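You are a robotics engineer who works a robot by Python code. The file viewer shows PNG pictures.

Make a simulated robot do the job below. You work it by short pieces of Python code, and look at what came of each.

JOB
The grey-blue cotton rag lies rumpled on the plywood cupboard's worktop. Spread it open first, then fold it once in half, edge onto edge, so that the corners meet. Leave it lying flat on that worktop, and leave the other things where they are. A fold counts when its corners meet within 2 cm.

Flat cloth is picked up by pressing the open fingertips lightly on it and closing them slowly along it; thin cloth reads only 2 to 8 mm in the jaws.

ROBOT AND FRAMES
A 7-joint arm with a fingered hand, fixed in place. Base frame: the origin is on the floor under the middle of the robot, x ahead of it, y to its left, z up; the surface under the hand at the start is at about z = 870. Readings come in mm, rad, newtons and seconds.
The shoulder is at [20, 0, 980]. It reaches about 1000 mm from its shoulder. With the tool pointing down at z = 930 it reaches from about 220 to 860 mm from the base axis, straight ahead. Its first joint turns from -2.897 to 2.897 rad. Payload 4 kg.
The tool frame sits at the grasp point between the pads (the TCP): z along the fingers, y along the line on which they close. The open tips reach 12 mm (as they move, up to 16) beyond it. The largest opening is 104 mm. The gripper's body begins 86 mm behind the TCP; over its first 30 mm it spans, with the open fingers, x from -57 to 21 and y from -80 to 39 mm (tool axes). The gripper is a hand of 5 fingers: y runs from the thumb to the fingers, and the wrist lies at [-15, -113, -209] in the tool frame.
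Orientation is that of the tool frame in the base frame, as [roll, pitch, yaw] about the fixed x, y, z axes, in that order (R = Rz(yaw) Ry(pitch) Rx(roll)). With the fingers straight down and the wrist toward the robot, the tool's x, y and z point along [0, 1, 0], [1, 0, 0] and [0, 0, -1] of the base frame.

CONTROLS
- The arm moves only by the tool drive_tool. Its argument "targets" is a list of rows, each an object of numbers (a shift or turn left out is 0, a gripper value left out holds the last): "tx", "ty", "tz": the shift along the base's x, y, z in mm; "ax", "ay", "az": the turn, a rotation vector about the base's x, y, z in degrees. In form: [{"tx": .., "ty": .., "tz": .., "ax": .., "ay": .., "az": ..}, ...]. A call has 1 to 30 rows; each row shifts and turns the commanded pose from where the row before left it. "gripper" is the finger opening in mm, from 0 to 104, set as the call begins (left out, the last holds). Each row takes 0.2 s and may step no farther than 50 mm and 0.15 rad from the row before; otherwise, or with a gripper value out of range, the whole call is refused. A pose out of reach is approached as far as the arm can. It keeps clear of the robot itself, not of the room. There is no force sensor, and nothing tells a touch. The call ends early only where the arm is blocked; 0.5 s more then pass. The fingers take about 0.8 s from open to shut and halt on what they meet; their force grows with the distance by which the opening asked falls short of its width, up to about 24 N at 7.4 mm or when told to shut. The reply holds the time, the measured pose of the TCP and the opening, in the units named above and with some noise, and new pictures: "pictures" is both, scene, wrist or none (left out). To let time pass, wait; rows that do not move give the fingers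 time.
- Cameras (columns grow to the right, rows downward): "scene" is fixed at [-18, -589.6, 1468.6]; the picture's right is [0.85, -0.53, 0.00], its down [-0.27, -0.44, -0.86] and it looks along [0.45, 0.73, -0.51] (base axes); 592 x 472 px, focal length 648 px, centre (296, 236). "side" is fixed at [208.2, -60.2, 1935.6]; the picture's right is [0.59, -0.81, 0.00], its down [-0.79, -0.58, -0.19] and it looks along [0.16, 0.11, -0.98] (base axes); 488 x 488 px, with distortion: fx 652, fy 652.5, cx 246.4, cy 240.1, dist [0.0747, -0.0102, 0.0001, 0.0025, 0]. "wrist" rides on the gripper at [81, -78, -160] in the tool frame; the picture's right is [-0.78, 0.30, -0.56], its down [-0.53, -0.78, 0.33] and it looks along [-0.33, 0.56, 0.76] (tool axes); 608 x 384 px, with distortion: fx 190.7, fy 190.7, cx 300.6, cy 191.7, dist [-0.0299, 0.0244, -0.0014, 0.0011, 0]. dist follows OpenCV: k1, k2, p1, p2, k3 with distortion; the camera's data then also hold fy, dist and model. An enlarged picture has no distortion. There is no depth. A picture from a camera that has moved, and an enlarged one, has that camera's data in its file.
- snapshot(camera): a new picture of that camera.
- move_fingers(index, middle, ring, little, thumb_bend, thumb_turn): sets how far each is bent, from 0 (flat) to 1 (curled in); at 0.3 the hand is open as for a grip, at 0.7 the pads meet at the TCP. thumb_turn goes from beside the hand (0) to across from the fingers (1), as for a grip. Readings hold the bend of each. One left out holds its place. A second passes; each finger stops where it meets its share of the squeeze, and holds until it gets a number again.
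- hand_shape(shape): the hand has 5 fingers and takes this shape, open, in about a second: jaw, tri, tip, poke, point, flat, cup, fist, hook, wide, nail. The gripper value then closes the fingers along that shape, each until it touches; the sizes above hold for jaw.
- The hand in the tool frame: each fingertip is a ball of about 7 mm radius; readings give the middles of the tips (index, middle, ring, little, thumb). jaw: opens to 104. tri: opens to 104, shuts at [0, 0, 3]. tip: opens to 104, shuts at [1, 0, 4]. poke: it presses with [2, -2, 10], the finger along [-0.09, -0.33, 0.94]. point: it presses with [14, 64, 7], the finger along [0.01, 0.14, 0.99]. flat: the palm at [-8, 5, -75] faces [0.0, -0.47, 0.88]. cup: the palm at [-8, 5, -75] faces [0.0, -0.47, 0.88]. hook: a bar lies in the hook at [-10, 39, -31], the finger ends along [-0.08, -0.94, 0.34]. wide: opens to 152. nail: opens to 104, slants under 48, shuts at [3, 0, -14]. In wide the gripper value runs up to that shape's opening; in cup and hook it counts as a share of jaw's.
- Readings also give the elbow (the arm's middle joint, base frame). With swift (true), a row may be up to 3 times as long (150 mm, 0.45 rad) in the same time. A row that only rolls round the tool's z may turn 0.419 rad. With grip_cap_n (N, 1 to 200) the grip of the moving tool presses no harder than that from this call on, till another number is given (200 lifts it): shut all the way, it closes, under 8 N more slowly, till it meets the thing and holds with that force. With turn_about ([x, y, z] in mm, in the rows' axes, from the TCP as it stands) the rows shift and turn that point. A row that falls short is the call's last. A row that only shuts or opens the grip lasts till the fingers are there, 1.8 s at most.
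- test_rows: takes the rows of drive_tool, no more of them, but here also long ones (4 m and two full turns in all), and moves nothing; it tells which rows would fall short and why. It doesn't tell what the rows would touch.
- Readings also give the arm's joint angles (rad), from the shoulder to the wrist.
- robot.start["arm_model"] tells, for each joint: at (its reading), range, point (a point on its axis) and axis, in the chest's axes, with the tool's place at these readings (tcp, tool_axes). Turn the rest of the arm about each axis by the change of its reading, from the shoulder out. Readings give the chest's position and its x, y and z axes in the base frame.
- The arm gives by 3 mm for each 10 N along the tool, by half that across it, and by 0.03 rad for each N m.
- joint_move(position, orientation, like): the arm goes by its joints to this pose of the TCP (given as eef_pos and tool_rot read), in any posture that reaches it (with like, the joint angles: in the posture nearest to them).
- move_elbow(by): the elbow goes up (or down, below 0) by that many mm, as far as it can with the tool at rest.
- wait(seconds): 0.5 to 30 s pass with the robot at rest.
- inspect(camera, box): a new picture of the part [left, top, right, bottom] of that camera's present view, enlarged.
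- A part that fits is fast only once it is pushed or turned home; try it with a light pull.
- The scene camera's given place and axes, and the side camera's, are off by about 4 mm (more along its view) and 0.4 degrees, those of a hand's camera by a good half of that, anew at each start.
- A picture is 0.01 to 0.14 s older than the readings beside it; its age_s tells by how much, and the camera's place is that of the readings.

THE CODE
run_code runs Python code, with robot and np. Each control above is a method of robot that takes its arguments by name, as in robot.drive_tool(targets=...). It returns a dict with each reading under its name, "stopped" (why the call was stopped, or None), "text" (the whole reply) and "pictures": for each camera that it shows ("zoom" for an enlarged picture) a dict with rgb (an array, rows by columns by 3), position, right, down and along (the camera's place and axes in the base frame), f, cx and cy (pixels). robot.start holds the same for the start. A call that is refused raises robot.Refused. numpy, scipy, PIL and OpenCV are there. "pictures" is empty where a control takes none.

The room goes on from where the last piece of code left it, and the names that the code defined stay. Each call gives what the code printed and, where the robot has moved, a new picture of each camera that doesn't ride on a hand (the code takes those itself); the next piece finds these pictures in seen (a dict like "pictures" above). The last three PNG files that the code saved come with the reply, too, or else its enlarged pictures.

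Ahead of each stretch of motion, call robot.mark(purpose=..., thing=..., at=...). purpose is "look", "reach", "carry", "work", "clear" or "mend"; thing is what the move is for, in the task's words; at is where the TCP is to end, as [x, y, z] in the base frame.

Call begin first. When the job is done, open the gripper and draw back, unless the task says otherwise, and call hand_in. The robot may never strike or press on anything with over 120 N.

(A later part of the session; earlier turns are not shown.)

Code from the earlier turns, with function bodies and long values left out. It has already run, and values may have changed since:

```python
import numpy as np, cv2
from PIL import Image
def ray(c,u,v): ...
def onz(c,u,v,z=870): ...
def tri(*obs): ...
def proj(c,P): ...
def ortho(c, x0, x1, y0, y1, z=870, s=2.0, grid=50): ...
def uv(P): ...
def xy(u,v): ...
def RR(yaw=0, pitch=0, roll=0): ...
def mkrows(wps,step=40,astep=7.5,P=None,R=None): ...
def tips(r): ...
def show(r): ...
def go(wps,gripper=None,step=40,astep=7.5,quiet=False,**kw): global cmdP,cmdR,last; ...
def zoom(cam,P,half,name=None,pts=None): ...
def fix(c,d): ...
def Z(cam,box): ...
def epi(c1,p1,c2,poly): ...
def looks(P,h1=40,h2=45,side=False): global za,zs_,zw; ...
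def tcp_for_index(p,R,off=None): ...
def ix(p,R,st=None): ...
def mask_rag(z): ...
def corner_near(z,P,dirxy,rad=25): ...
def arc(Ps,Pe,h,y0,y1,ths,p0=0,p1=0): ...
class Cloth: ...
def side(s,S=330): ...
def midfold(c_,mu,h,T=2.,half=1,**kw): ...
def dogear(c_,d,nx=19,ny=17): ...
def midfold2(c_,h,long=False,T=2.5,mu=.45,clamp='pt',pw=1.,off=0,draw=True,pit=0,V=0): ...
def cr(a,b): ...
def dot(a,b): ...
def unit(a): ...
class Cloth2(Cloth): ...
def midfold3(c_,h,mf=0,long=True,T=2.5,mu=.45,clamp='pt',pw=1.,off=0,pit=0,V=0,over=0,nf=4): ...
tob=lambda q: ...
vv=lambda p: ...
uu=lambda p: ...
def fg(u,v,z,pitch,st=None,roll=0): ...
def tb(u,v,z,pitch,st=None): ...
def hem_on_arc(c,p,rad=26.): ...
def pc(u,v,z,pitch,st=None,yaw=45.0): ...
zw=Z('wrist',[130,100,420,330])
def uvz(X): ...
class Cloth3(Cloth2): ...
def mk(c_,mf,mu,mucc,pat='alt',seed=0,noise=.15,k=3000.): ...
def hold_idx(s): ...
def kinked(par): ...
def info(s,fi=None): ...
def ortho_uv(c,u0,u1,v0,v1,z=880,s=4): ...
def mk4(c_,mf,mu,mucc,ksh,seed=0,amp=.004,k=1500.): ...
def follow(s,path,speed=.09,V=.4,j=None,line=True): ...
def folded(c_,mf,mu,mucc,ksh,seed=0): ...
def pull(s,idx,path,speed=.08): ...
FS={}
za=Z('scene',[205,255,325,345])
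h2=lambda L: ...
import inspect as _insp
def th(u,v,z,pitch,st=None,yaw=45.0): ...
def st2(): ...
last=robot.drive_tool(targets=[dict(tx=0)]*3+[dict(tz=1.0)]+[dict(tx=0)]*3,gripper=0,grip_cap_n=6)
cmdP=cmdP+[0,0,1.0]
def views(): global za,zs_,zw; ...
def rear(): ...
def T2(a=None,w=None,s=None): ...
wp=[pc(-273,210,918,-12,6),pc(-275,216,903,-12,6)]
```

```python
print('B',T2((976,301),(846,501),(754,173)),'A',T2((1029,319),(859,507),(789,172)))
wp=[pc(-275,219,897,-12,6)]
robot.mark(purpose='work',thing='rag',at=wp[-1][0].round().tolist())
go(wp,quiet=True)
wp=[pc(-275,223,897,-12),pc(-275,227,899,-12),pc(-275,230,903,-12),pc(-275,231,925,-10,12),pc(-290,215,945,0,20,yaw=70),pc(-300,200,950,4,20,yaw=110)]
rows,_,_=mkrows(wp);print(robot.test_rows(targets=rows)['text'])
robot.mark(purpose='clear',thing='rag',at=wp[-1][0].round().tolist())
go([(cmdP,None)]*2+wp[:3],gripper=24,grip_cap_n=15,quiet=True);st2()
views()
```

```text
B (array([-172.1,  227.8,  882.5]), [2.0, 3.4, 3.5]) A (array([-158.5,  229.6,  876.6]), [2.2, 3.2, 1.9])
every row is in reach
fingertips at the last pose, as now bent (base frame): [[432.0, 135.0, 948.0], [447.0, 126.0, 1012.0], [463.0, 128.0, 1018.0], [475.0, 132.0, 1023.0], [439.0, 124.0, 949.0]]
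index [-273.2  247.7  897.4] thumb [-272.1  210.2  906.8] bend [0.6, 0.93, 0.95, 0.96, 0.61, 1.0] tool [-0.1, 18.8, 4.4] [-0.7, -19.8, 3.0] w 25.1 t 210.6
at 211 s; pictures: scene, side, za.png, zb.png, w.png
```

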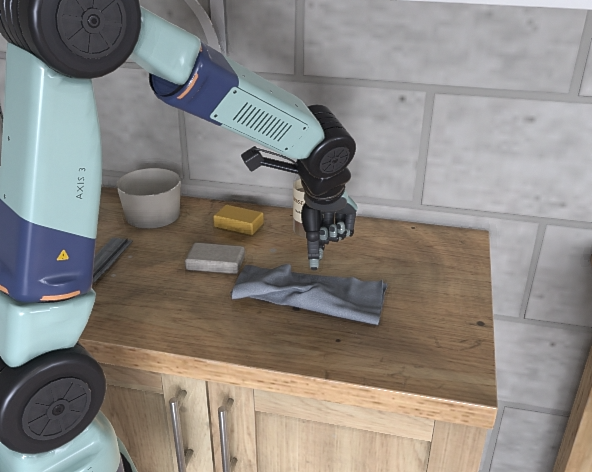

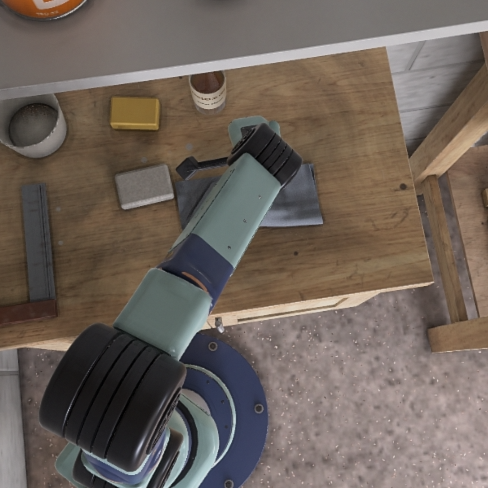

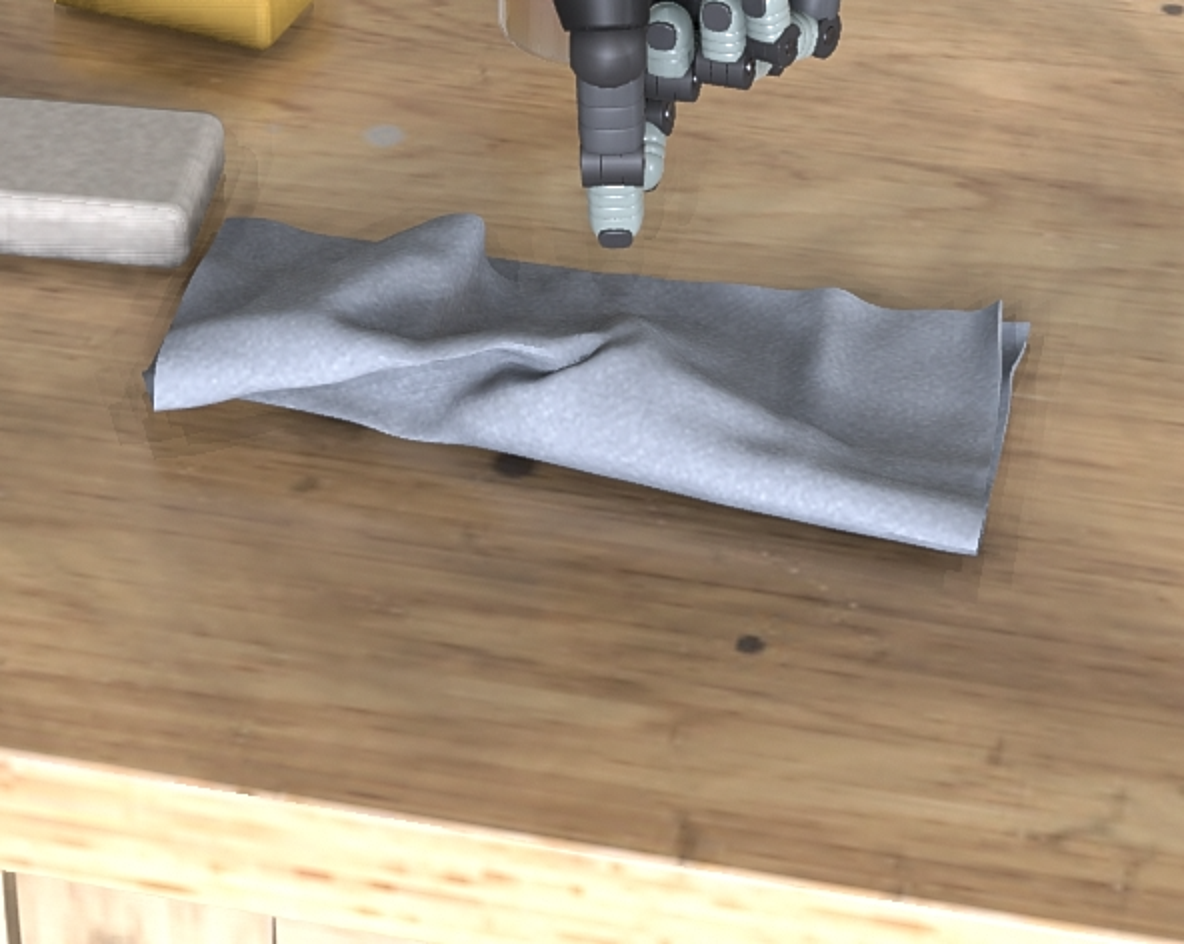

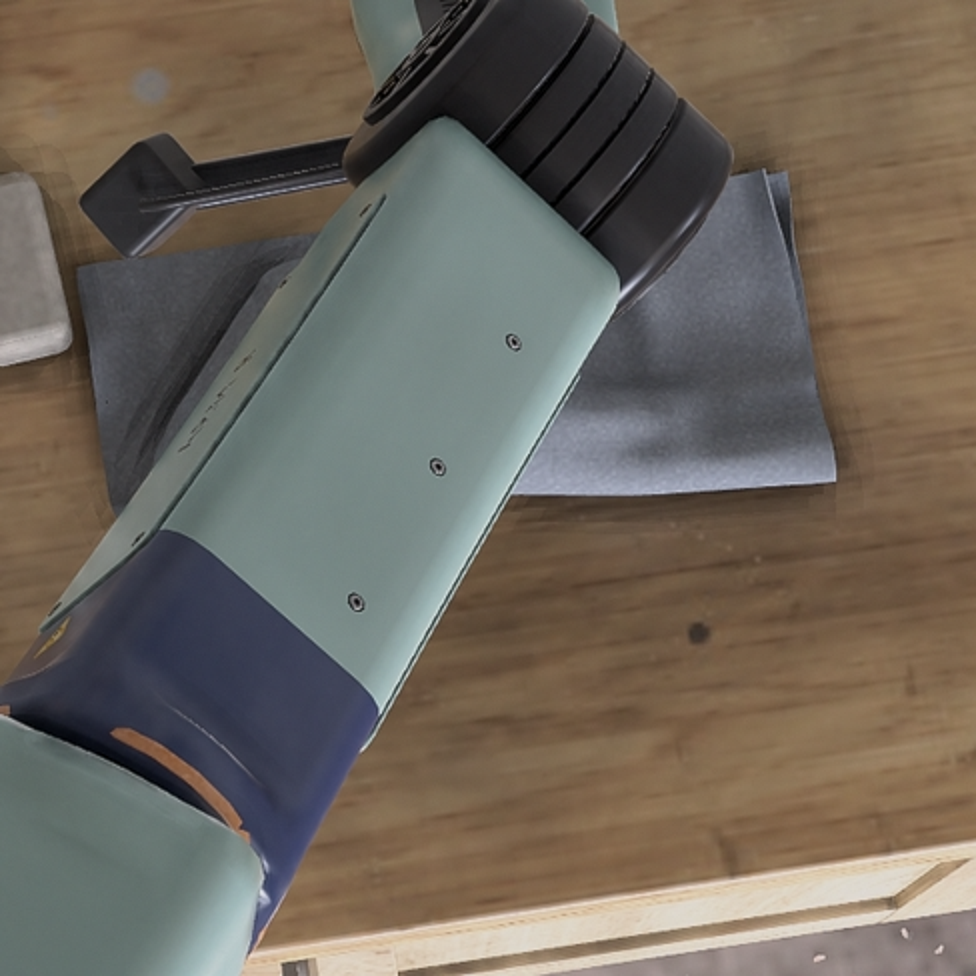

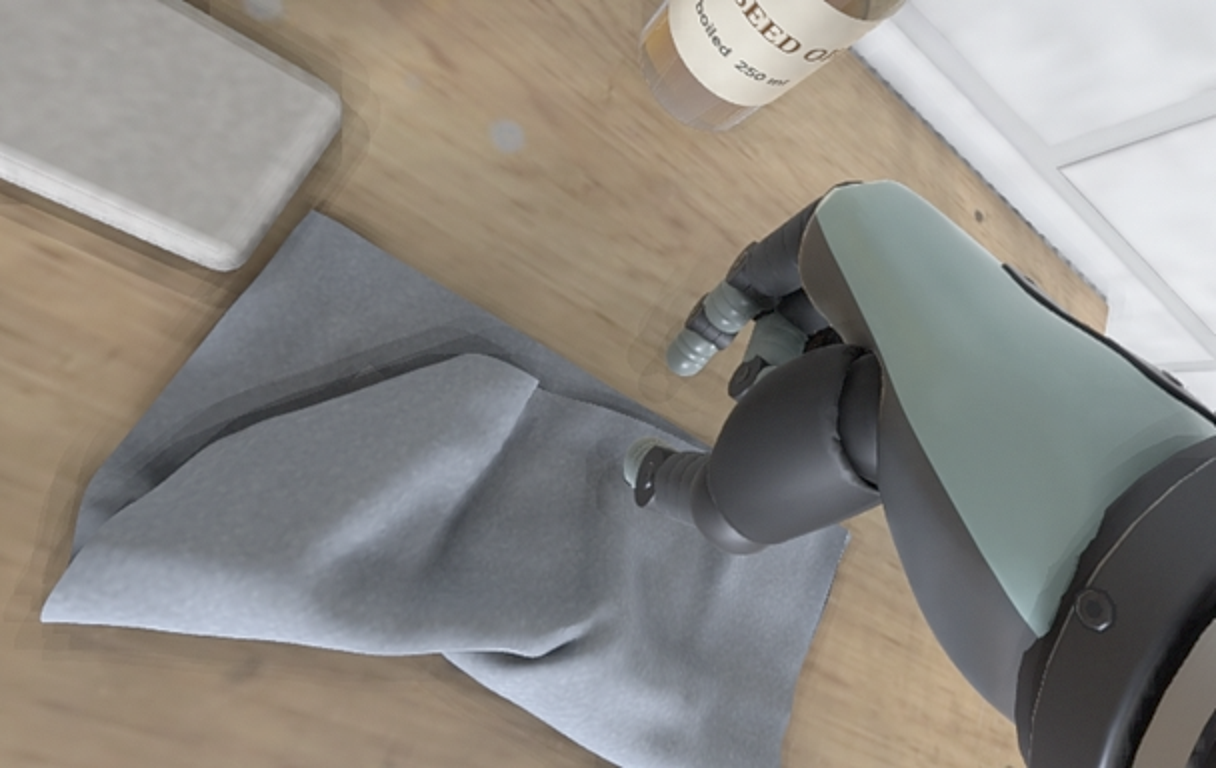

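```python
zw_a=Z('wrist',[130,160,310,290]);Image.fromarray((255*(zw_a['rgb']/255.)**0.6).astype(np.uint8)).resize((1216,768),Image.BICUBIC).save('wa.png')
wp=[pc(-280,225,922,-9,12),pc(-310,205,940,0,16,yaw=70),pc(-345,175,942,4,16,yaw=112)]
rows,_,_=mkrows(wp);print(robot.test_rows(targets=rows)['text'])
robot.mark(purpose='reach',thing='rag',at=wp[-1][0].round().tolist())
go(wp,quiet=True);st2();print(last['joint angles'])
zs_=Z('side',[160,150,280,270]);Image.fromarray((255*(zs_['rgb']/255.)**0.7).astype(np.uint8)).resize((976,976),Image.BICUBIC).save('zb.png')
w=robot.snapshot(camera='wrist')['pictures']['wrist'];c=proj(w,np.r_[xy(-345,180),885]);print(c)
zw=Z('wrist',[int(c[0]-90),int(c[1]-57),int(c[0]+90),int(c[1]+57)]);Image.fromarray((255*(zw['rgb']/255.)**0.6).astype(np.uint8)).resize((1216,768),Image.BICUBIC).save('w.png')
```

```text
every row is in reach
fingertips at the last pose, as now bent (base frame): [[380.0, 161.0, 943.0], [399.0, 140.0, 992.0], [415.0, 143.0, 1000.0], [426.0, 145.0, 1007.0], [395.0, 125.0, 941.0]]
index [-359.3  184.   942.1] thumb [-323.3  170.   940.7] bend [0.6, 0.93, 0.95, 0.96, 0.61, 1.0] tool [-0.1, 18.8, 4.4] [-0.7, -19.8, 3.0] w 25.1 t 213.6
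[0.103, 0.29, 0.204, 1.836, -2.491, -1.316, 1.018]
[272.90403574 236.53685329]
at 214 s; pictures: scene, side, wa.png, zb.png, w.png
```

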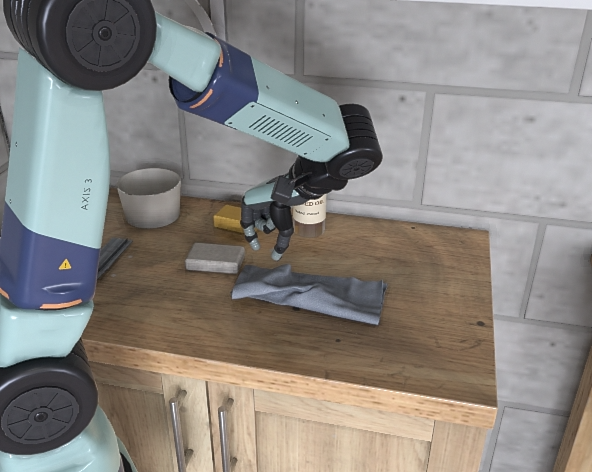

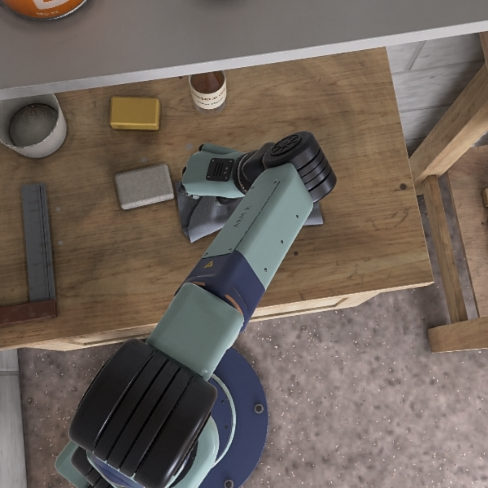

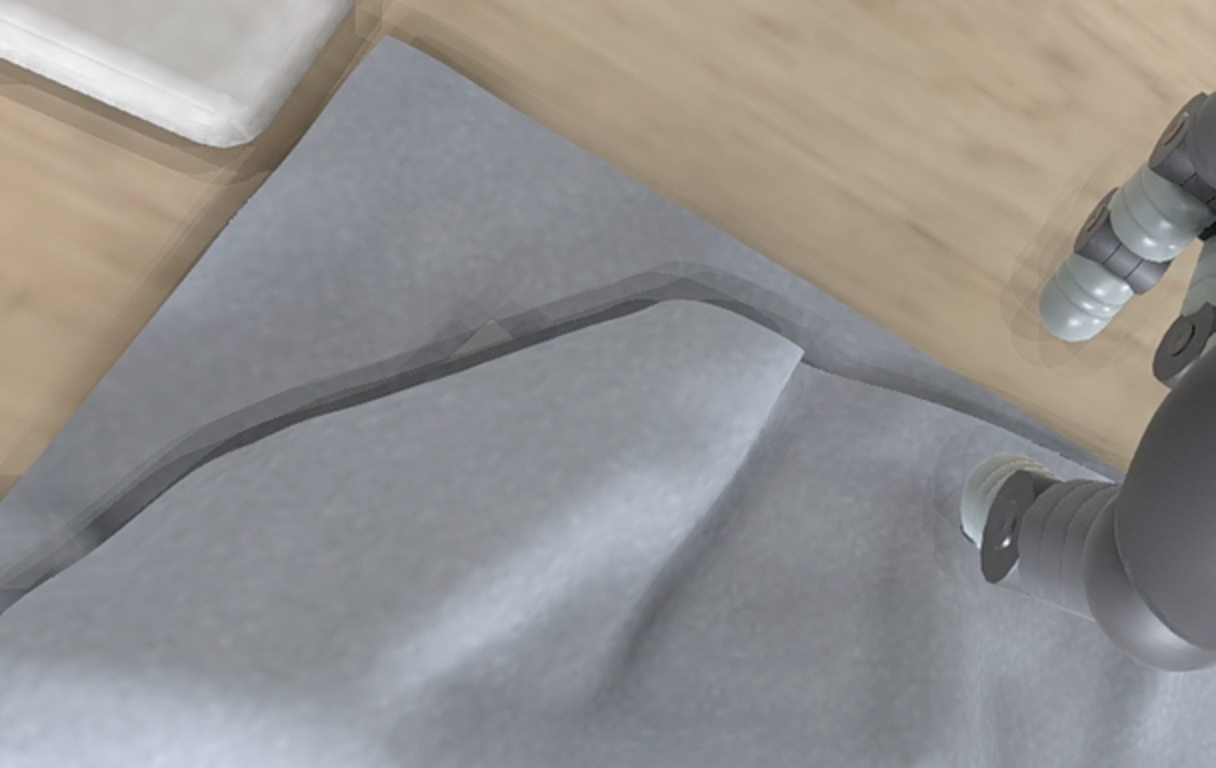

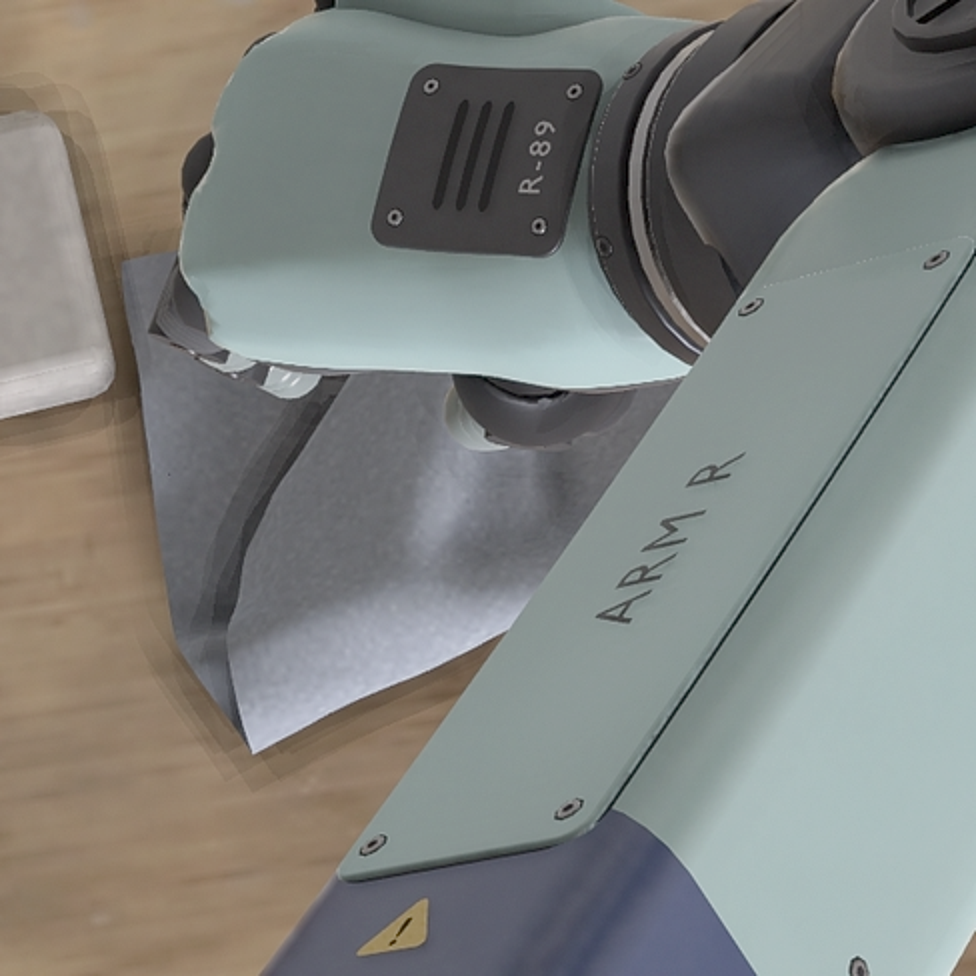

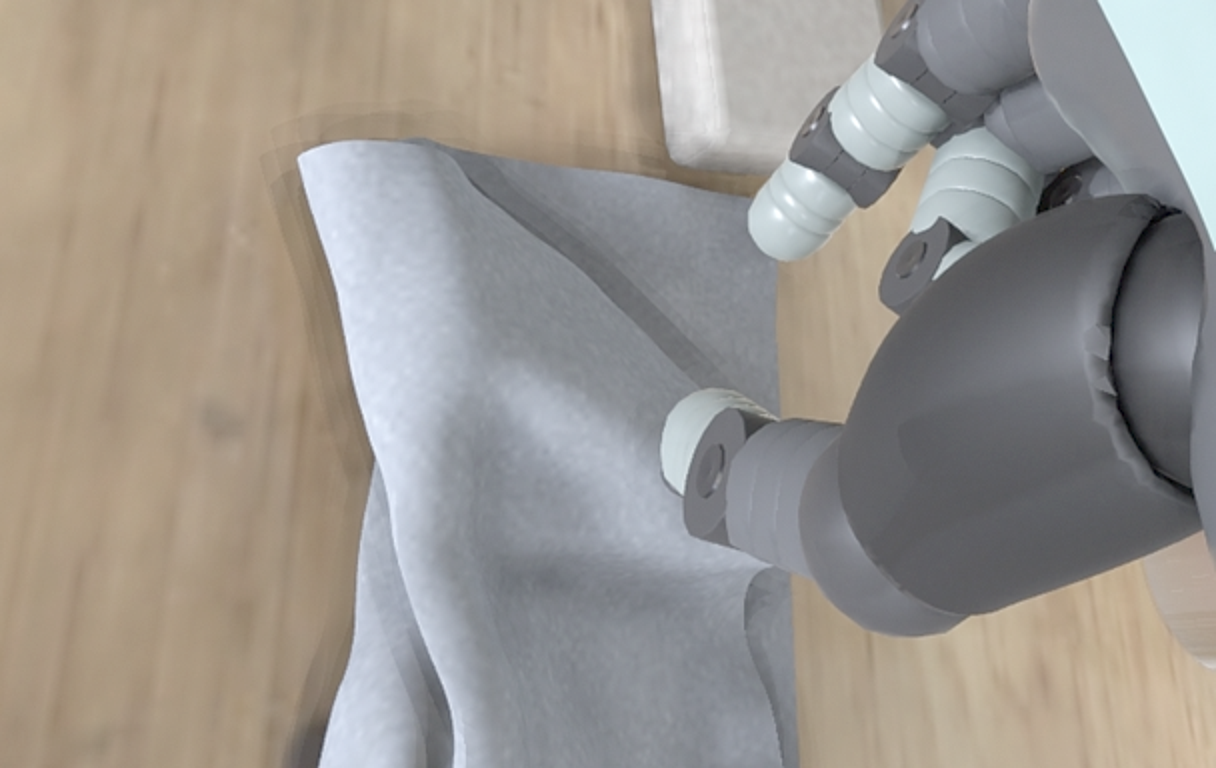

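```python
h=lambda L:[(a/2,b/2) for a,b in L]
ea=h([(0,613),(50,575),(100,543),(150,505),(200,467),(250,443),(310,418),(380,398),(450,372),(550,338),(660,302),(690,299),(740,315),(803,349)])
es=h([(253,752),(237,700),(227,650),(237,610),(246,560),(270,497),(300,455),(330,410),(352,377)])
ew=h([(298,157),(330,143),(380,140),(430,146),(455,162),(475,187),(520,222),(580,268),(640,330),(697,388)])
for p in es:
    X,e=epi(zs_,p,zw,ew);X2,e2=epi(zs_,p,zw_a,ea);print(p,np.round(uvz(X),1),e,np.round(uvz(X2),1),e2)
print()
for p in ea:
    X,e=epi(zw_a,p,zw,ew);print(p,np.round(uvz(X),1),e)
za=Z('scene',[220,250,320,320]);Image.fromarray((255*(za['rgb']/255.)**0.7).astype(np.uint8)).resize((1184,944),Image.BICUBIC).save('za.png')
print('tipC',np.round(uvz(onz(zw_a,490/2,320/2,876)),1))
```

```text
(126.5, 376.0) [-377.9  120.9  896.4] [0.0, 0.0] [-387.5  155.   729.3] [0.0, 0.0]
(118.5, 350.0) [-379.7  131.7  897.6] [0.0, 0.0] [-385.7  153.8  794.6] [0.0, 0.0]
(113.5, 325.0) [-380.8  143.5  891.3] [0.0, 0.0] [-382.   148.3  869.5] [0.0, 0.0]
(118.5, 305.0) [-378.1  153.   884. ] [0.0, 0.0] [-379.7  159.6  855.7] [0.0, 0.0]
(123.0, 280.0) [-375.3  164.5  878. ] [0.0, 0.0] [-375.5  165.7  873.2] [0.0, 0.0]
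(135.0, 248.5) [-368.8  177.5  876.1] [0.0, 0.0] [-368.4  175.5  883.8] [0.0, 0.0]
(150.0, 227.5) [-361.6  185.   877.6] [0.1, 0.1] [-361.3  183.7  882.5] [0.0, 0.0]
(165.0, 205.0) [-354.   193.4  878.4] [0.0, 0.0] [-354.   193.   879.9] [0.0, 0.0]
(176.0, 188.5) [-348.7  199.5  879. ] [0.0, 0.0] [-348.7  199.4  879.3] [0.0, 0.0]

(0.0, 306.5) [-383.4  140.9  888.8] [0.0, 0.0]
(25.0, 287.5) [-382.1  146.   886.5] [0.0, 0.0]
(50.0, 271.5) [-380.3  150.6  882.9] [0.0, 0.0]
(75.0, 252.5) [-378.8  156.4  879.8] [0.0, 0.0]
(100.0, 233.5) [-377.3  162.6  876.6] [0.0, 0.0]
(125.0, 221.5) [-374.   168.1  876.9] [0.0, 0.0]
(155.0, 209.0) [-369.6  174.3  878.1] [0.0, 0.0]
(190.0, 199.0) [-363.6  180.9  879.2] [0.1, 0.1]
(225.0, 186.0) [-357.6  188.5  878.9] [0.0, 0.0]
(275.0, 169.0) [-348.3  199.8  879.1] [0.0, 0.0]
(330.0, 151.0) [-342.7  209.2  874.6] [7.6, 7.6]
(345.0, 149.5) [-340.7  210.   876.7] [10.0, 10.0]
(370.0, 157.5) [-336.1  207.2  887.3] [13.7, 13.7]
(401.5, 174.5) [-330.   201.   904.4] [17.7, 17.7]
tipC [-357.3  198.1  876. ]
at 214 s; pictures: za.png
```

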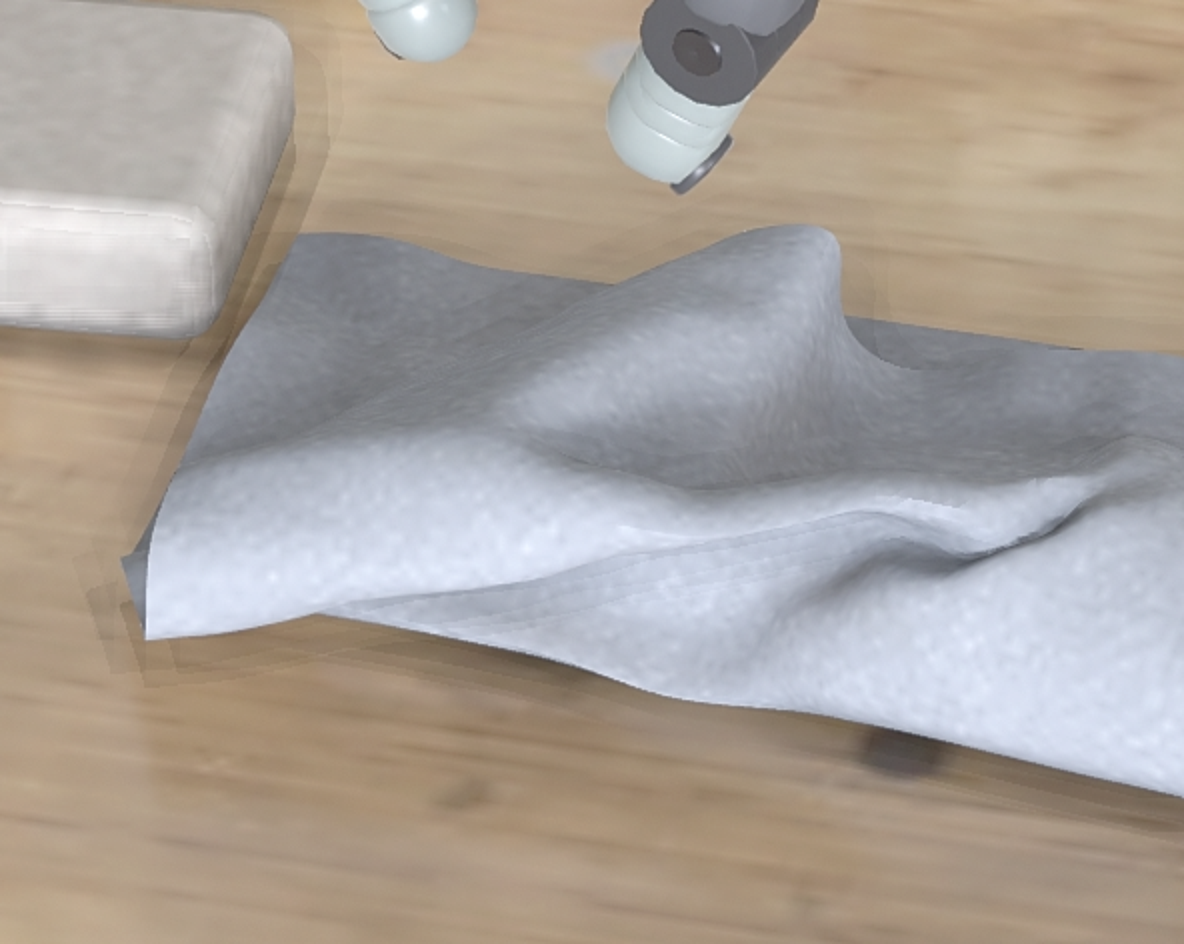

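```python
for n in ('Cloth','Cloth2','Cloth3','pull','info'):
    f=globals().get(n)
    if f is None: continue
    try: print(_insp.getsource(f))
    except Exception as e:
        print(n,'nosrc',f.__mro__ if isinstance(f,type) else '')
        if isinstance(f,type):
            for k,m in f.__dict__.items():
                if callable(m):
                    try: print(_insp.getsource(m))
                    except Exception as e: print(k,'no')
print(type(FS), FS.keys() if isinstance(FS,dict) else {k:(np.shape(v) if hasattr(v,'shape') else v) for k,v in FS.__dict__.items()})
```

```text
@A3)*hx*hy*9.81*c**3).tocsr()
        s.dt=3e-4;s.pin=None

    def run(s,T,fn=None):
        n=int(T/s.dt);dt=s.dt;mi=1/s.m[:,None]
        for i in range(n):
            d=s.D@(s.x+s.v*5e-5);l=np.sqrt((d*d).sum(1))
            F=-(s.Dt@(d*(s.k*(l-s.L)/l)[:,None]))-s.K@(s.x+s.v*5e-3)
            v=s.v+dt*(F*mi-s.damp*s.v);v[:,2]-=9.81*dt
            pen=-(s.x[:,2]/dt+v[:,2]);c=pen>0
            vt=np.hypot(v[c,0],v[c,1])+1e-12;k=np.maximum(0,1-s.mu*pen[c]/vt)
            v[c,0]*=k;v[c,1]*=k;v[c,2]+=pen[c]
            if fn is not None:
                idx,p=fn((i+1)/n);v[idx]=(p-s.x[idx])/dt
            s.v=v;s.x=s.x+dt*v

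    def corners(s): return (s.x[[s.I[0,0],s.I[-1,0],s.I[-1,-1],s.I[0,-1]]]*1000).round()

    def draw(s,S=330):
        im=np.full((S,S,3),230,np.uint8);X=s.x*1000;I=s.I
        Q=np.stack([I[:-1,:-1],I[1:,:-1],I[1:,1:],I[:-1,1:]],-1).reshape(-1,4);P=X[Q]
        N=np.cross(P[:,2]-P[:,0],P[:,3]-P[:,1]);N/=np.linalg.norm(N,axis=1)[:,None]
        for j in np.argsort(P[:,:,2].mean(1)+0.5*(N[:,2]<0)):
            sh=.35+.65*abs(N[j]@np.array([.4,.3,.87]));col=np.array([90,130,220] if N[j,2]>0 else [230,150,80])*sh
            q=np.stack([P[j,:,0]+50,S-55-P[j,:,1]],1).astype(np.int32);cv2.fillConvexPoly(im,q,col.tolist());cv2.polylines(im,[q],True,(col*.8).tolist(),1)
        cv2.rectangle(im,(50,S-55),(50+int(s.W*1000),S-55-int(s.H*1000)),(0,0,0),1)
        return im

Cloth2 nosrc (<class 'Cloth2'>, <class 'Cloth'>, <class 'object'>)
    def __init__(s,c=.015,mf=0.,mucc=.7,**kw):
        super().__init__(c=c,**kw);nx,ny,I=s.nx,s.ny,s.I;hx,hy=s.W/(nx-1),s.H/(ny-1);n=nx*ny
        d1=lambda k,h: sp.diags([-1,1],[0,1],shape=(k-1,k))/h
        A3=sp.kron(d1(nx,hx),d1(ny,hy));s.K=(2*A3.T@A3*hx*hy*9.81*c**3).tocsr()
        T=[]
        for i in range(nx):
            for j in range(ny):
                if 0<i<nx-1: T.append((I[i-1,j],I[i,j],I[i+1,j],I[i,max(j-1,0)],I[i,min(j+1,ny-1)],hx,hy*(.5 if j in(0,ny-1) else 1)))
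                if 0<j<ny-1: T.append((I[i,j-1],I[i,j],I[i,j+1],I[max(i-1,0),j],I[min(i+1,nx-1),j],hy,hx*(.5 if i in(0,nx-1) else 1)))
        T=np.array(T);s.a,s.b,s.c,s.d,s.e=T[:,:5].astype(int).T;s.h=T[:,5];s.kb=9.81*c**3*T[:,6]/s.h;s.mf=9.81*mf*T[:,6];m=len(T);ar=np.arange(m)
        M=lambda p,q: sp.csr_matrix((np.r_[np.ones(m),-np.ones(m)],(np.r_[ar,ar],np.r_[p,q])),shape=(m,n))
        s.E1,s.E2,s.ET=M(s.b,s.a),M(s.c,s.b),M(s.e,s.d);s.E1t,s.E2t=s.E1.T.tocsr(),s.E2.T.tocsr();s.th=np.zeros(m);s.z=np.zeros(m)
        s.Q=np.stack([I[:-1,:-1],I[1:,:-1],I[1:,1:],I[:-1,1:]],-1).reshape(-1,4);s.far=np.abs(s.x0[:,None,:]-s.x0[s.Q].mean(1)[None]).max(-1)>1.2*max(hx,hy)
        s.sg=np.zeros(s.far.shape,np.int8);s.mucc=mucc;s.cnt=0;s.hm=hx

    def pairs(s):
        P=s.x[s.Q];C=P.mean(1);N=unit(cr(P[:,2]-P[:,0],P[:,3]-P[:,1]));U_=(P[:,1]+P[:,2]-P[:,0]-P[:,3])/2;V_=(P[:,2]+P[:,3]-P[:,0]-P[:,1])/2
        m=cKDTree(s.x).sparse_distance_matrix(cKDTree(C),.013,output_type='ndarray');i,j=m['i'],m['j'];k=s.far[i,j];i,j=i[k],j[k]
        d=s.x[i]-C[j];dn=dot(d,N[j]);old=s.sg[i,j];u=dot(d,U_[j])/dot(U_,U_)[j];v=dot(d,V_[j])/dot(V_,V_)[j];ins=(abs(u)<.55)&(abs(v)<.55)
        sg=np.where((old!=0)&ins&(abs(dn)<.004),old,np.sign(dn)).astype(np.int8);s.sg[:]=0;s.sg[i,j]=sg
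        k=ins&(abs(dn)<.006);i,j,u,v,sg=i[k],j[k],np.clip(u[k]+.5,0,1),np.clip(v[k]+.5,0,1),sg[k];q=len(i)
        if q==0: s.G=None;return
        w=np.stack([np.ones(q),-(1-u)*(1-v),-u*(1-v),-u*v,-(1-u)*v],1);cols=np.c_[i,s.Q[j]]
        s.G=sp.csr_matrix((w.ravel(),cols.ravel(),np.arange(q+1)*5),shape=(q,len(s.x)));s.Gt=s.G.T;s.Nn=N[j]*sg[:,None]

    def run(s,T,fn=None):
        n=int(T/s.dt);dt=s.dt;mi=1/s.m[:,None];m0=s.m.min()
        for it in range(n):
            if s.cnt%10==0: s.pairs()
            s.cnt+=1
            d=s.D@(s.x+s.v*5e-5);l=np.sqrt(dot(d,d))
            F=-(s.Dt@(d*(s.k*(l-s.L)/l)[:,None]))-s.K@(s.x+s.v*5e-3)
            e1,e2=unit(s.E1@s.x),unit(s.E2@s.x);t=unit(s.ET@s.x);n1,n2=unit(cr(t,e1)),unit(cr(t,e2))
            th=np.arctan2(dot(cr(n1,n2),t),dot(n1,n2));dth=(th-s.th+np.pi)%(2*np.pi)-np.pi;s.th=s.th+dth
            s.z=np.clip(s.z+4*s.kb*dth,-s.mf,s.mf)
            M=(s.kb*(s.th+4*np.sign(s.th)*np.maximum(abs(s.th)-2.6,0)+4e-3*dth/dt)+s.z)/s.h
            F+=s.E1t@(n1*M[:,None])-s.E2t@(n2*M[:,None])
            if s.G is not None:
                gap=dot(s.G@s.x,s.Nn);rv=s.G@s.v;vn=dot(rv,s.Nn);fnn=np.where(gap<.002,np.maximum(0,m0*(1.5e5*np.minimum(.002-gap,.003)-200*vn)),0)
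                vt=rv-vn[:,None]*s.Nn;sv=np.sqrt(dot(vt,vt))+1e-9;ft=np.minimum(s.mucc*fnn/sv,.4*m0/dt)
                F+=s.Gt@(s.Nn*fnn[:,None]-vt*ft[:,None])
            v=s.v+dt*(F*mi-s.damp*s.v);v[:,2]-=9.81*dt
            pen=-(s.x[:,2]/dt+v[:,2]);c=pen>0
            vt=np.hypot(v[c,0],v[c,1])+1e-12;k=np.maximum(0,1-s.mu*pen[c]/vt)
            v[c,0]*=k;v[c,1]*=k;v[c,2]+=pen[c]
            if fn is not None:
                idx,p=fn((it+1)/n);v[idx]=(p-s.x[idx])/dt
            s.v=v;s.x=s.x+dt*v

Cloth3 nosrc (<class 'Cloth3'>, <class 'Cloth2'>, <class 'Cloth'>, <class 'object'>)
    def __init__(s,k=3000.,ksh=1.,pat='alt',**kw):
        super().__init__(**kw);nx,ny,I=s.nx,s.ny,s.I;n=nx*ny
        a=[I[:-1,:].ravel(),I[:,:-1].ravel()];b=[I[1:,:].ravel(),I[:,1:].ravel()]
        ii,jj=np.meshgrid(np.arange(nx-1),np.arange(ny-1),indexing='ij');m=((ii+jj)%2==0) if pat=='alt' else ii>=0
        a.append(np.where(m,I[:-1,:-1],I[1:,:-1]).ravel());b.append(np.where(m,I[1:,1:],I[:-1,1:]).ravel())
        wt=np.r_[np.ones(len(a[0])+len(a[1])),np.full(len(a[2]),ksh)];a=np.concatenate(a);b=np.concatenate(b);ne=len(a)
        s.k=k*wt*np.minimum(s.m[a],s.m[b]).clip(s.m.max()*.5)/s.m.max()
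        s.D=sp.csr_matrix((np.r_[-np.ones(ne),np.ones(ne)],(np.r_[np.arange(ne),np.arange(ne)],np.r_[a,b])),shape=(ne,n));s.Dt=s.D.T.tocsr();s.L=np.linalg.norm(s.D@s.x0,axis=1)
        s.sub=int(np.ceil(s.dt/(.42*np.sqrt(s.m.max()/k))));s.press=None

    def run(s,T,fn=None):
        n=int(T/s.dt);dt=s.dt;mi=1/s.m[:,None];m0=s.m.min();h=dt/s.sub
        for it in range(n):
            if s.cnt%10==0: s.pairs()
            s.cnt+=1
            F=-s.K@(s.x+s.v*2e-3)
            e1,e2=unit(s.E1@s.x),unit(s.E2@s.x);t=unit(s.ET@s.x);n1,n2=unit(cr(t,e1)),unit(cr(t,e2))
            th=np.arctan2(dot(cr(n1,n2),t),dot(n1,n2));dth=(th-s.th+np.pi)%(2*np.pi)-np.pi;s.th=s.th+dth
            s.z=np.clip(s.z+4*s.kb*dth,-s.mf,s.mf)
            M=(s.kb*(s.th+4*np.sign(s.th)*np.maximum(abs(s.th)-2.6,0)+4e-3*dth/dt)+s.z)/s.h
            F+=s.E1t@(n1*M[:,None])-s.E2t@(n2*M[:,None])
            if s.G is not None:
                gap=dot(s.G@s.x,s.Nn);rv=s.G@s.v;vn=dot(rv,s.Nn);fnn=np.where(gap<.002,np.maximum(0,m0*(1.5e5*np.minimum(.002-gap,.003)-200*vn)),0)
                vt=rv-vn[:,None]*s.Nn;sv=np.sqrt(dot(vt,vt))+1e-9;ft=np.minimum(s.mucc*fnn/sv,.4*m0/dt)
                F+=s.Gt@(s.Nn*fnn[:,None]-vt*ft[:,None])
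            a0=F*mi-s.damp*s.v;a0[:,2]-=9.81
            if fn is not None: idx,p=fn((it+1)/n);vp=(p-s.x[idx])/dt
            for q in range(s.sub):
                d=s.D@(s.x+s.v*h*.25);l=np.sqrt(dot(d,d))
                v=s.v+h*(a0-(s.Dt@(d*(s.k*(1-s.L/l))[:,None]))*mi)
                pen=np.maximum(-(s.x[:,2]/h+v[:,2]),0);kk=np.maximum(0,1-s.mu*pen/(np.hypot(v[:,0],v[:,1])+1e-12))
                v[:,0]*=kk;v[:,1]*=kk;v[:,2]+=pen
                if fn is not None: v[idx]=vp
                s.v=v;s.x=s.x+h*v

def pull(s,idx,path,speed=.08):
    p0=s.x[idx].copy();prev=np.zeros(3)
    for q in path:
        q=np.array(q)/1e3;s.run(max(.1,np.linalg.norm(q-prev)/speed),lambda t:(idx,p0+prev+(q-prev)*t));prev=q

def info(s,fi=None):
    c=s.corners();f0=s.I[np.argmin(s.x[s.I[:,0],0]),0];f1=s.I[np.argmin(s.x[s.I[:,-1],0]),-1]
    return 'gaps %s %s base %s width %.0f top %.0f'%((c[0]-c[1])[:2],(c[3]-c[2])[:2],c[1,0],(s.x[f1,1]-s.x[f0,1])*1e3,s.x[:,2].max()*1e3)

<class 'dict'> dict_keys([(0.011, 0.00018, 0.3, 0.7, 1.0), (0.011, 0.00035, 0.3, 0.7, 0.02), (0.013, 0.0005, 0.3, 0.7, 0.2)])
at 214 s; pictures: none, as the robot has not moved
```

```python
import copy,time
t0=time.time()
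key=list(FS)[1];s0=FS[key];print(type(s0));s0=copy.deepcopy(s0[0] if isinstance(s0,tuple) else s0)
print(s0.nx,s0.ny,s0.W,s0.H,s0.corners(),info(s0))
I=s0.I;mid=s0.ny//2
s=copy.deepcopy(s0)
iC=I[0,-1];idx=np.array([I[0,mid],iC]);p0=s.x[idx].copy();gapv=(s.x[I[-1,mid]]-s.x[I[0,mid]])[0]*1e3;print(gapv)
def pull2(s,idx,paths,speed=.1):
    p0=s.x[idx].copy();prev=np.zeros((len(idx),3))
    for q in paths:
        q=np.array(q)/1e3;s.run(max(.1,np.linalg.norm(q-prev,axis=1).max()/speed),lambda t:(idx,p0+prev+(q-prev)*t));prev=q
pull2(s,idx,[[(18,0,42),(12,-18,0)],[(35,0,58),(28,-32,0)],[(55,0,55),(35,-35,0)],[(gapv-3,0,15),(35,-35,0)]])
s.run(.4);print(info(s),time.time()-t0);S1=copy.deepcopy(s)
Image.fromarray(np.hstack([s0.draw(),s.draw()])).resize((1320,660)).save('m.png')
```

```text
<class 'Cloth3'>
17 19 0.217 0.235 [[135.  -0.   2.]
 [217.   0.   0.]
 [217. 235.   0.]
 [136. 235.   2.]] gaps [-82.  -0.] [-81.   0.] base 217.0 width 235 top 5
81.43285596749583
gaps [-5.  5.] [-40. -32.] base 220.0 width 235 top 33 6.586731910705566
at 214 s; pictures: m.png
```

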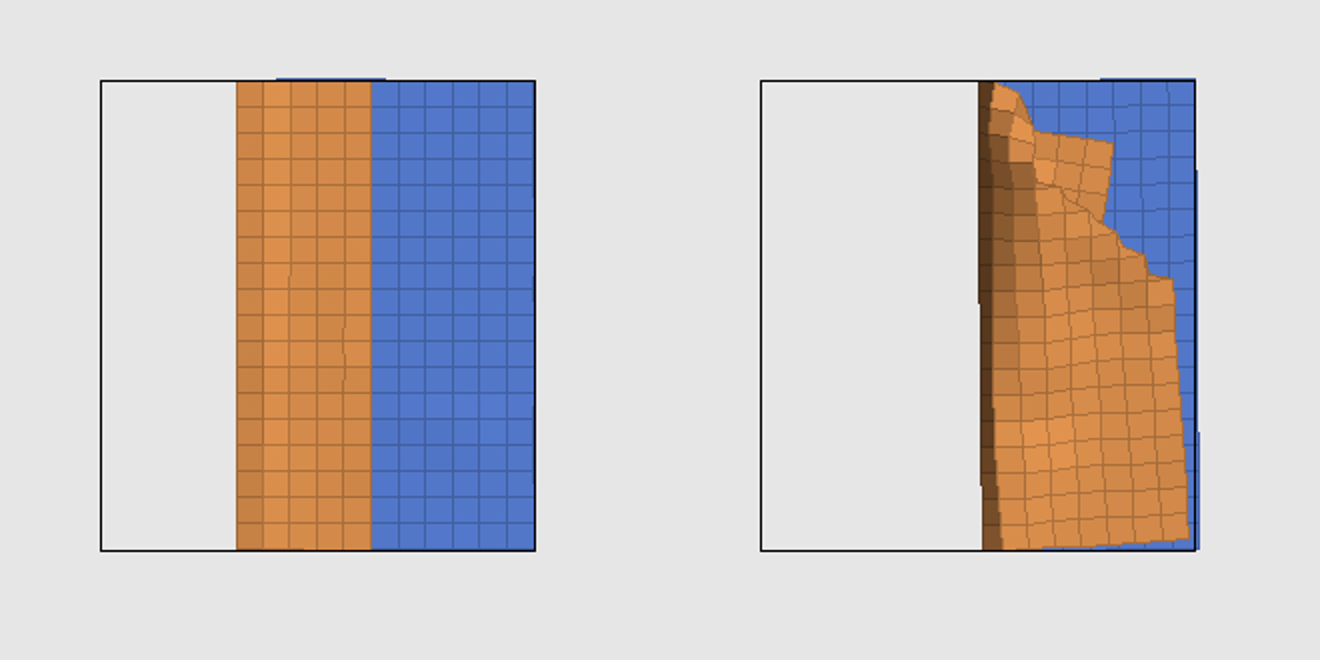

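```python
ims=[];t0=time.time()
def trial(S,node,tgt,hh,over=0,back=0):
    s=copy.deepcopy(S);p=s.x[node]*1e3;d=np.array(tgt,float)-p
    pull(s,np.array([node]),[(d[0]*.15,d[1]*.15,hh-p[2]),(d[0]+over,d[1]+back,hh*.8-p[2]),(d[0],d[1],d[2])],speed=.1);s.run(.4);return s
row=[]
for hh in (25,45):
    s=trial(S1,I[4,-1],(220-54,235,8),hh);print('edge',hh,info(s));row.append(s.draw())
for hh in (25,45):
    s=trial(S1,I[0,-5],(220,235-52,8),hh);print('hem',hh,info(s));row.append(s.draw())
print(time.time()-t0)
Image.fromarray(np.hstack(row)).save('m.png')
```

```text
edge 25 gaps [-6.  7.] [-26. -31.] base 217.0 width 235 top 29
edge 45 gaps [-4. 12.] [-37.  -8.] base 212.0 width 234 top 31
hem 25 gaps [-5.  3.] [-11.   0.] base 219.0 width 235 top 16
hem 45 gaps [-3.  6.] [ -7. -27.] base 220.0 width 235 top 22
23.10457706451416
at 214 s; pictures: m.png
```

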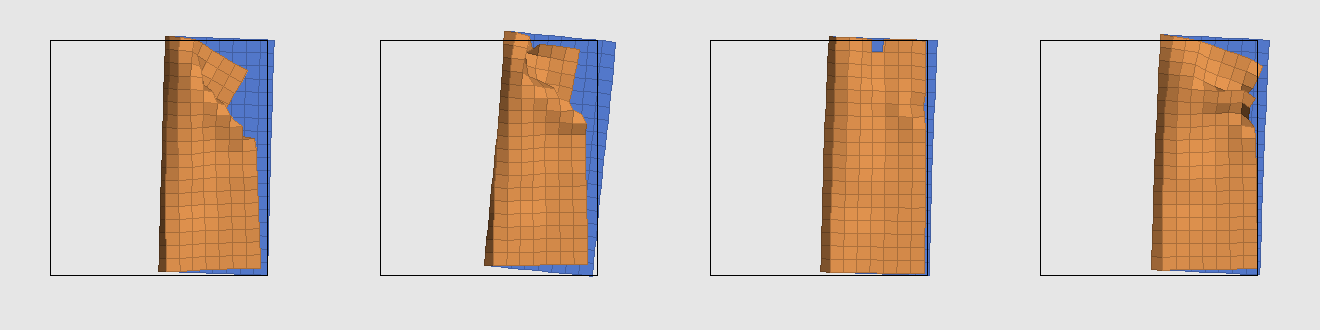

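```python
hs=h([(480,345),(550,312),(615,283),(690,255),(750,233),(790,225),(820,226),(836,242),(842,300),(870,350),(920,369),(1000,362)])
for p in h([(600,322),(660,302),(690,299),(740,315),(775,333),(803,349),(815,365),(900,390),(1000,423)]):
    X,e=epi(zw_a,p,za,hs);print(p,np.round(uvz(X),1),e)
hw=h([(775,567),(750,580),(743,620),(760,680),(780,765)])
for p in hw:
    X,e=epi(zw,p,za,hs);print('w',p,np.round(uvz(X),1),e)
for hh,k in ((20,-4),(28,-4),(20,-5)):
    s=trial(S1,I[0,k],(222,235+(k+1)*13,8),hh);print('hem',k,hh,info(s))
```

```text
(300.0, 161.0) [-344.1  204.5  890.5] [0.0, 0.0]
(330.0, 151.0) [-338.1  211.7  890.5] [0.0, 0.0]
(345.0, 149.5) [-334.5  214.3  891.3] [0.0, 0.0]
(370.0, 157.5) [-327.   215.5  895. ] [0.0, 0.0]
(387.5, 166.5) [-321.2  215.4  897.7] [0.0, 0.0]
(401.5, 174.5) [-316.1  215.2  898.8] [0.0, 0.0]
(407.5, 182.5) [-308.4  217.2  878.2] [0.0, 0.0]
(450.0, 195.0) [-291.5  221.2  876.6] [0.1, 0.1]
(500.0, 211.5) [-282.9  218.6  885.3] [9.3, 9.3]
w (387.5, 283.5) [-310.   195.6  911.9] [0.0, 0.0]
w (375.0, 290.0) [-307.4  186.7  917.6] [0.0, 0.0]
w (371.5, 310.0) [-303.6  206.3  885.3] [0.0, 0.0]
w (380.0, 340.0) [-293.5  211.6  882.2] [0.0, 0.0]
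w (390.0, 382.5) [-283.9  207.   889.6] [4.8, 4.8]
hem -4 20 gaps [-5. -0.] [-3. -1.] base 219.0 width 235 top 10
hem -4 28 gaps [-6. -1.] [-2. -1.] base 219.0 width 235 top 10
hem -5 20 gaps [-5.  0.] [-2. -3.] base 220.0 width 235 top 10
at 214 s; pictures: none, as the robot has not moved
```

```python
am=robot.start['arm_model'];print(type(am));print(am if len(str(am))<2500 else str(am)[:2500])
for yaw in (30,45,60,80):
    for pit in (-15,-22,-30):
        wp=[pc(-335,215,925,pit*.6,20,yaw=(yaw+112)/2),pc(-328,225,900,pit,20,yaw=yaw),pc(-328,205,888,pit,20,yaw=yaw)]
        rows,_,_=mkrows(wp);t=robot.test_rows(targets=rows[:30])['text'];print(yaw,pit,len(rows),t.split('\n')[0][:200])
```

```text
<class 'dict'>
{'at': [0.67405, -0.63722, 1.21597, 1.90171, 0.28082, 0.9266, 0.53477], 'range': [[-2.86234, 2.86234], [-1.46608, 2.05949], [-2.56563, 2.56563], [0.03491, 2.6529], [-2.86234, 2.86234], [-2.00713, 2.00713], [-3.00197, 3.00197]], 'point': [[20.0, 0.0, -190.0], [20.0, 0.0, 0.0], [-33.0, 42.3, 91.6], [-156.6, 141.1, 305.4], [-45.9, 190.7, 297.4], [189.5, 296.0, 280.5], [231.6, 296.0, 224.6]], 'axis': [[0.0, 0.0, -1.0], [0.6241, 0.7813, 0.0], [-0.4649, 0.3713, 0.8038], [-0.3721, 0.7418, -0.5579], [0.9108, 0.4075, -0.0656], [-0.407, 0.8604, -0.3067], [0.6018, 0.0, -0.7987]], 'slides': [False, False, False, False, False, False, False], 'tcp': [302.9, 310.9, 71.3], 'tool_axes': [[0.0, 1.0, -0.0001], [1.0, 0.0, 0.0], [0.0, -0.0001, -1.0]]}
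30 -15 14 every row is in reach
30 -22 14 every row is in reach
30 -30 15 every row is in reach
45 -15 12 every row is in reach
45 -22 13 every row is in reach
45 -30 13 every row is in reach
60 -15 10 every row is in reach
60 -22 11 every row is in reach
60 -30 11 every row is in reach
80 -15 8 every row is in reach
80 -22 9 every row is in reach
80 -30 9 every row is in reach
at 214 s; pictures: scene, side
```

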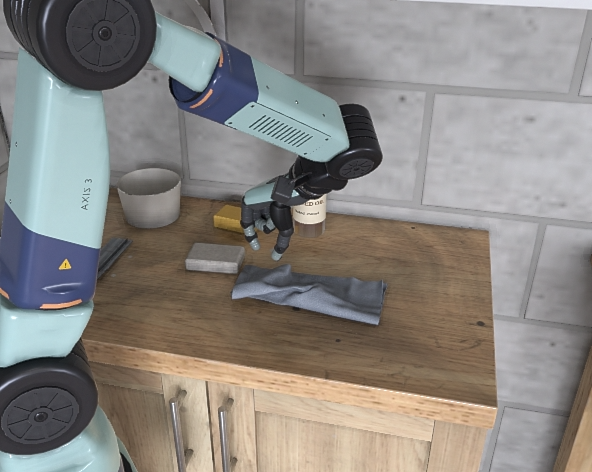

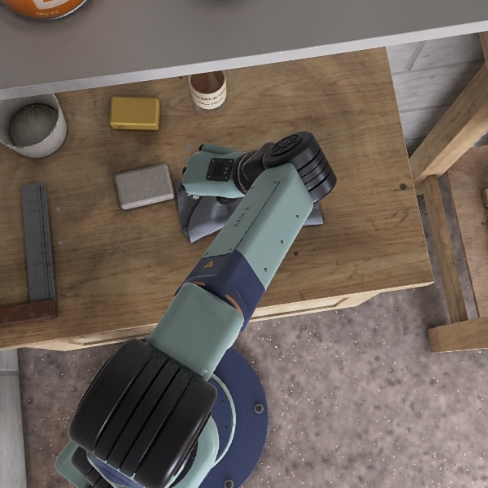

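```python
R_=RR(62,-22)
wp=[pc(-340,195,936,-8,16,yaw=88),pc(-333,222,918,-22,16,yaw=62)]
robot.mark(purpose='reach',thing='rag',at=wp[-1][0].round().tolist())
go(wp,quiet=True);st2();print(last['joint angles'],last['elbow'])
last=robot.move_fingers(index=0.67,thumb_bend=0.53);st2()
looks(np.r_[xy(-333,205),890],h1=34,h2=45,side=50)
```

```text
index [-335.9  239.6  909.8] thumb [-324.7  206.2  925.5] bend [0.6, 0.93, 0.95, 0.96, 0.61, 1.0] tool [-0.1, 18.8, 4.4] [-0.7, -19.8, 3.0] w 25.1 t 215.7
[-0.417, 0.274, -0.106, 1.817, -2.869, -0.88, 2.22] [113.0, 41.9, 1345.5]
index [-339.4  230.7  913.2] thumb [-320.9  196.5  929.8] bend [0.67, 0.93, 0.95, 0.96, 0.56, 1.0] tool [6.0, 10.8, 4.0] [-1.2, -30.8, 3.0] w 26.3 t 216.7
at 217 s; pictures: scene, side, za.png, w.png, zb.png
```

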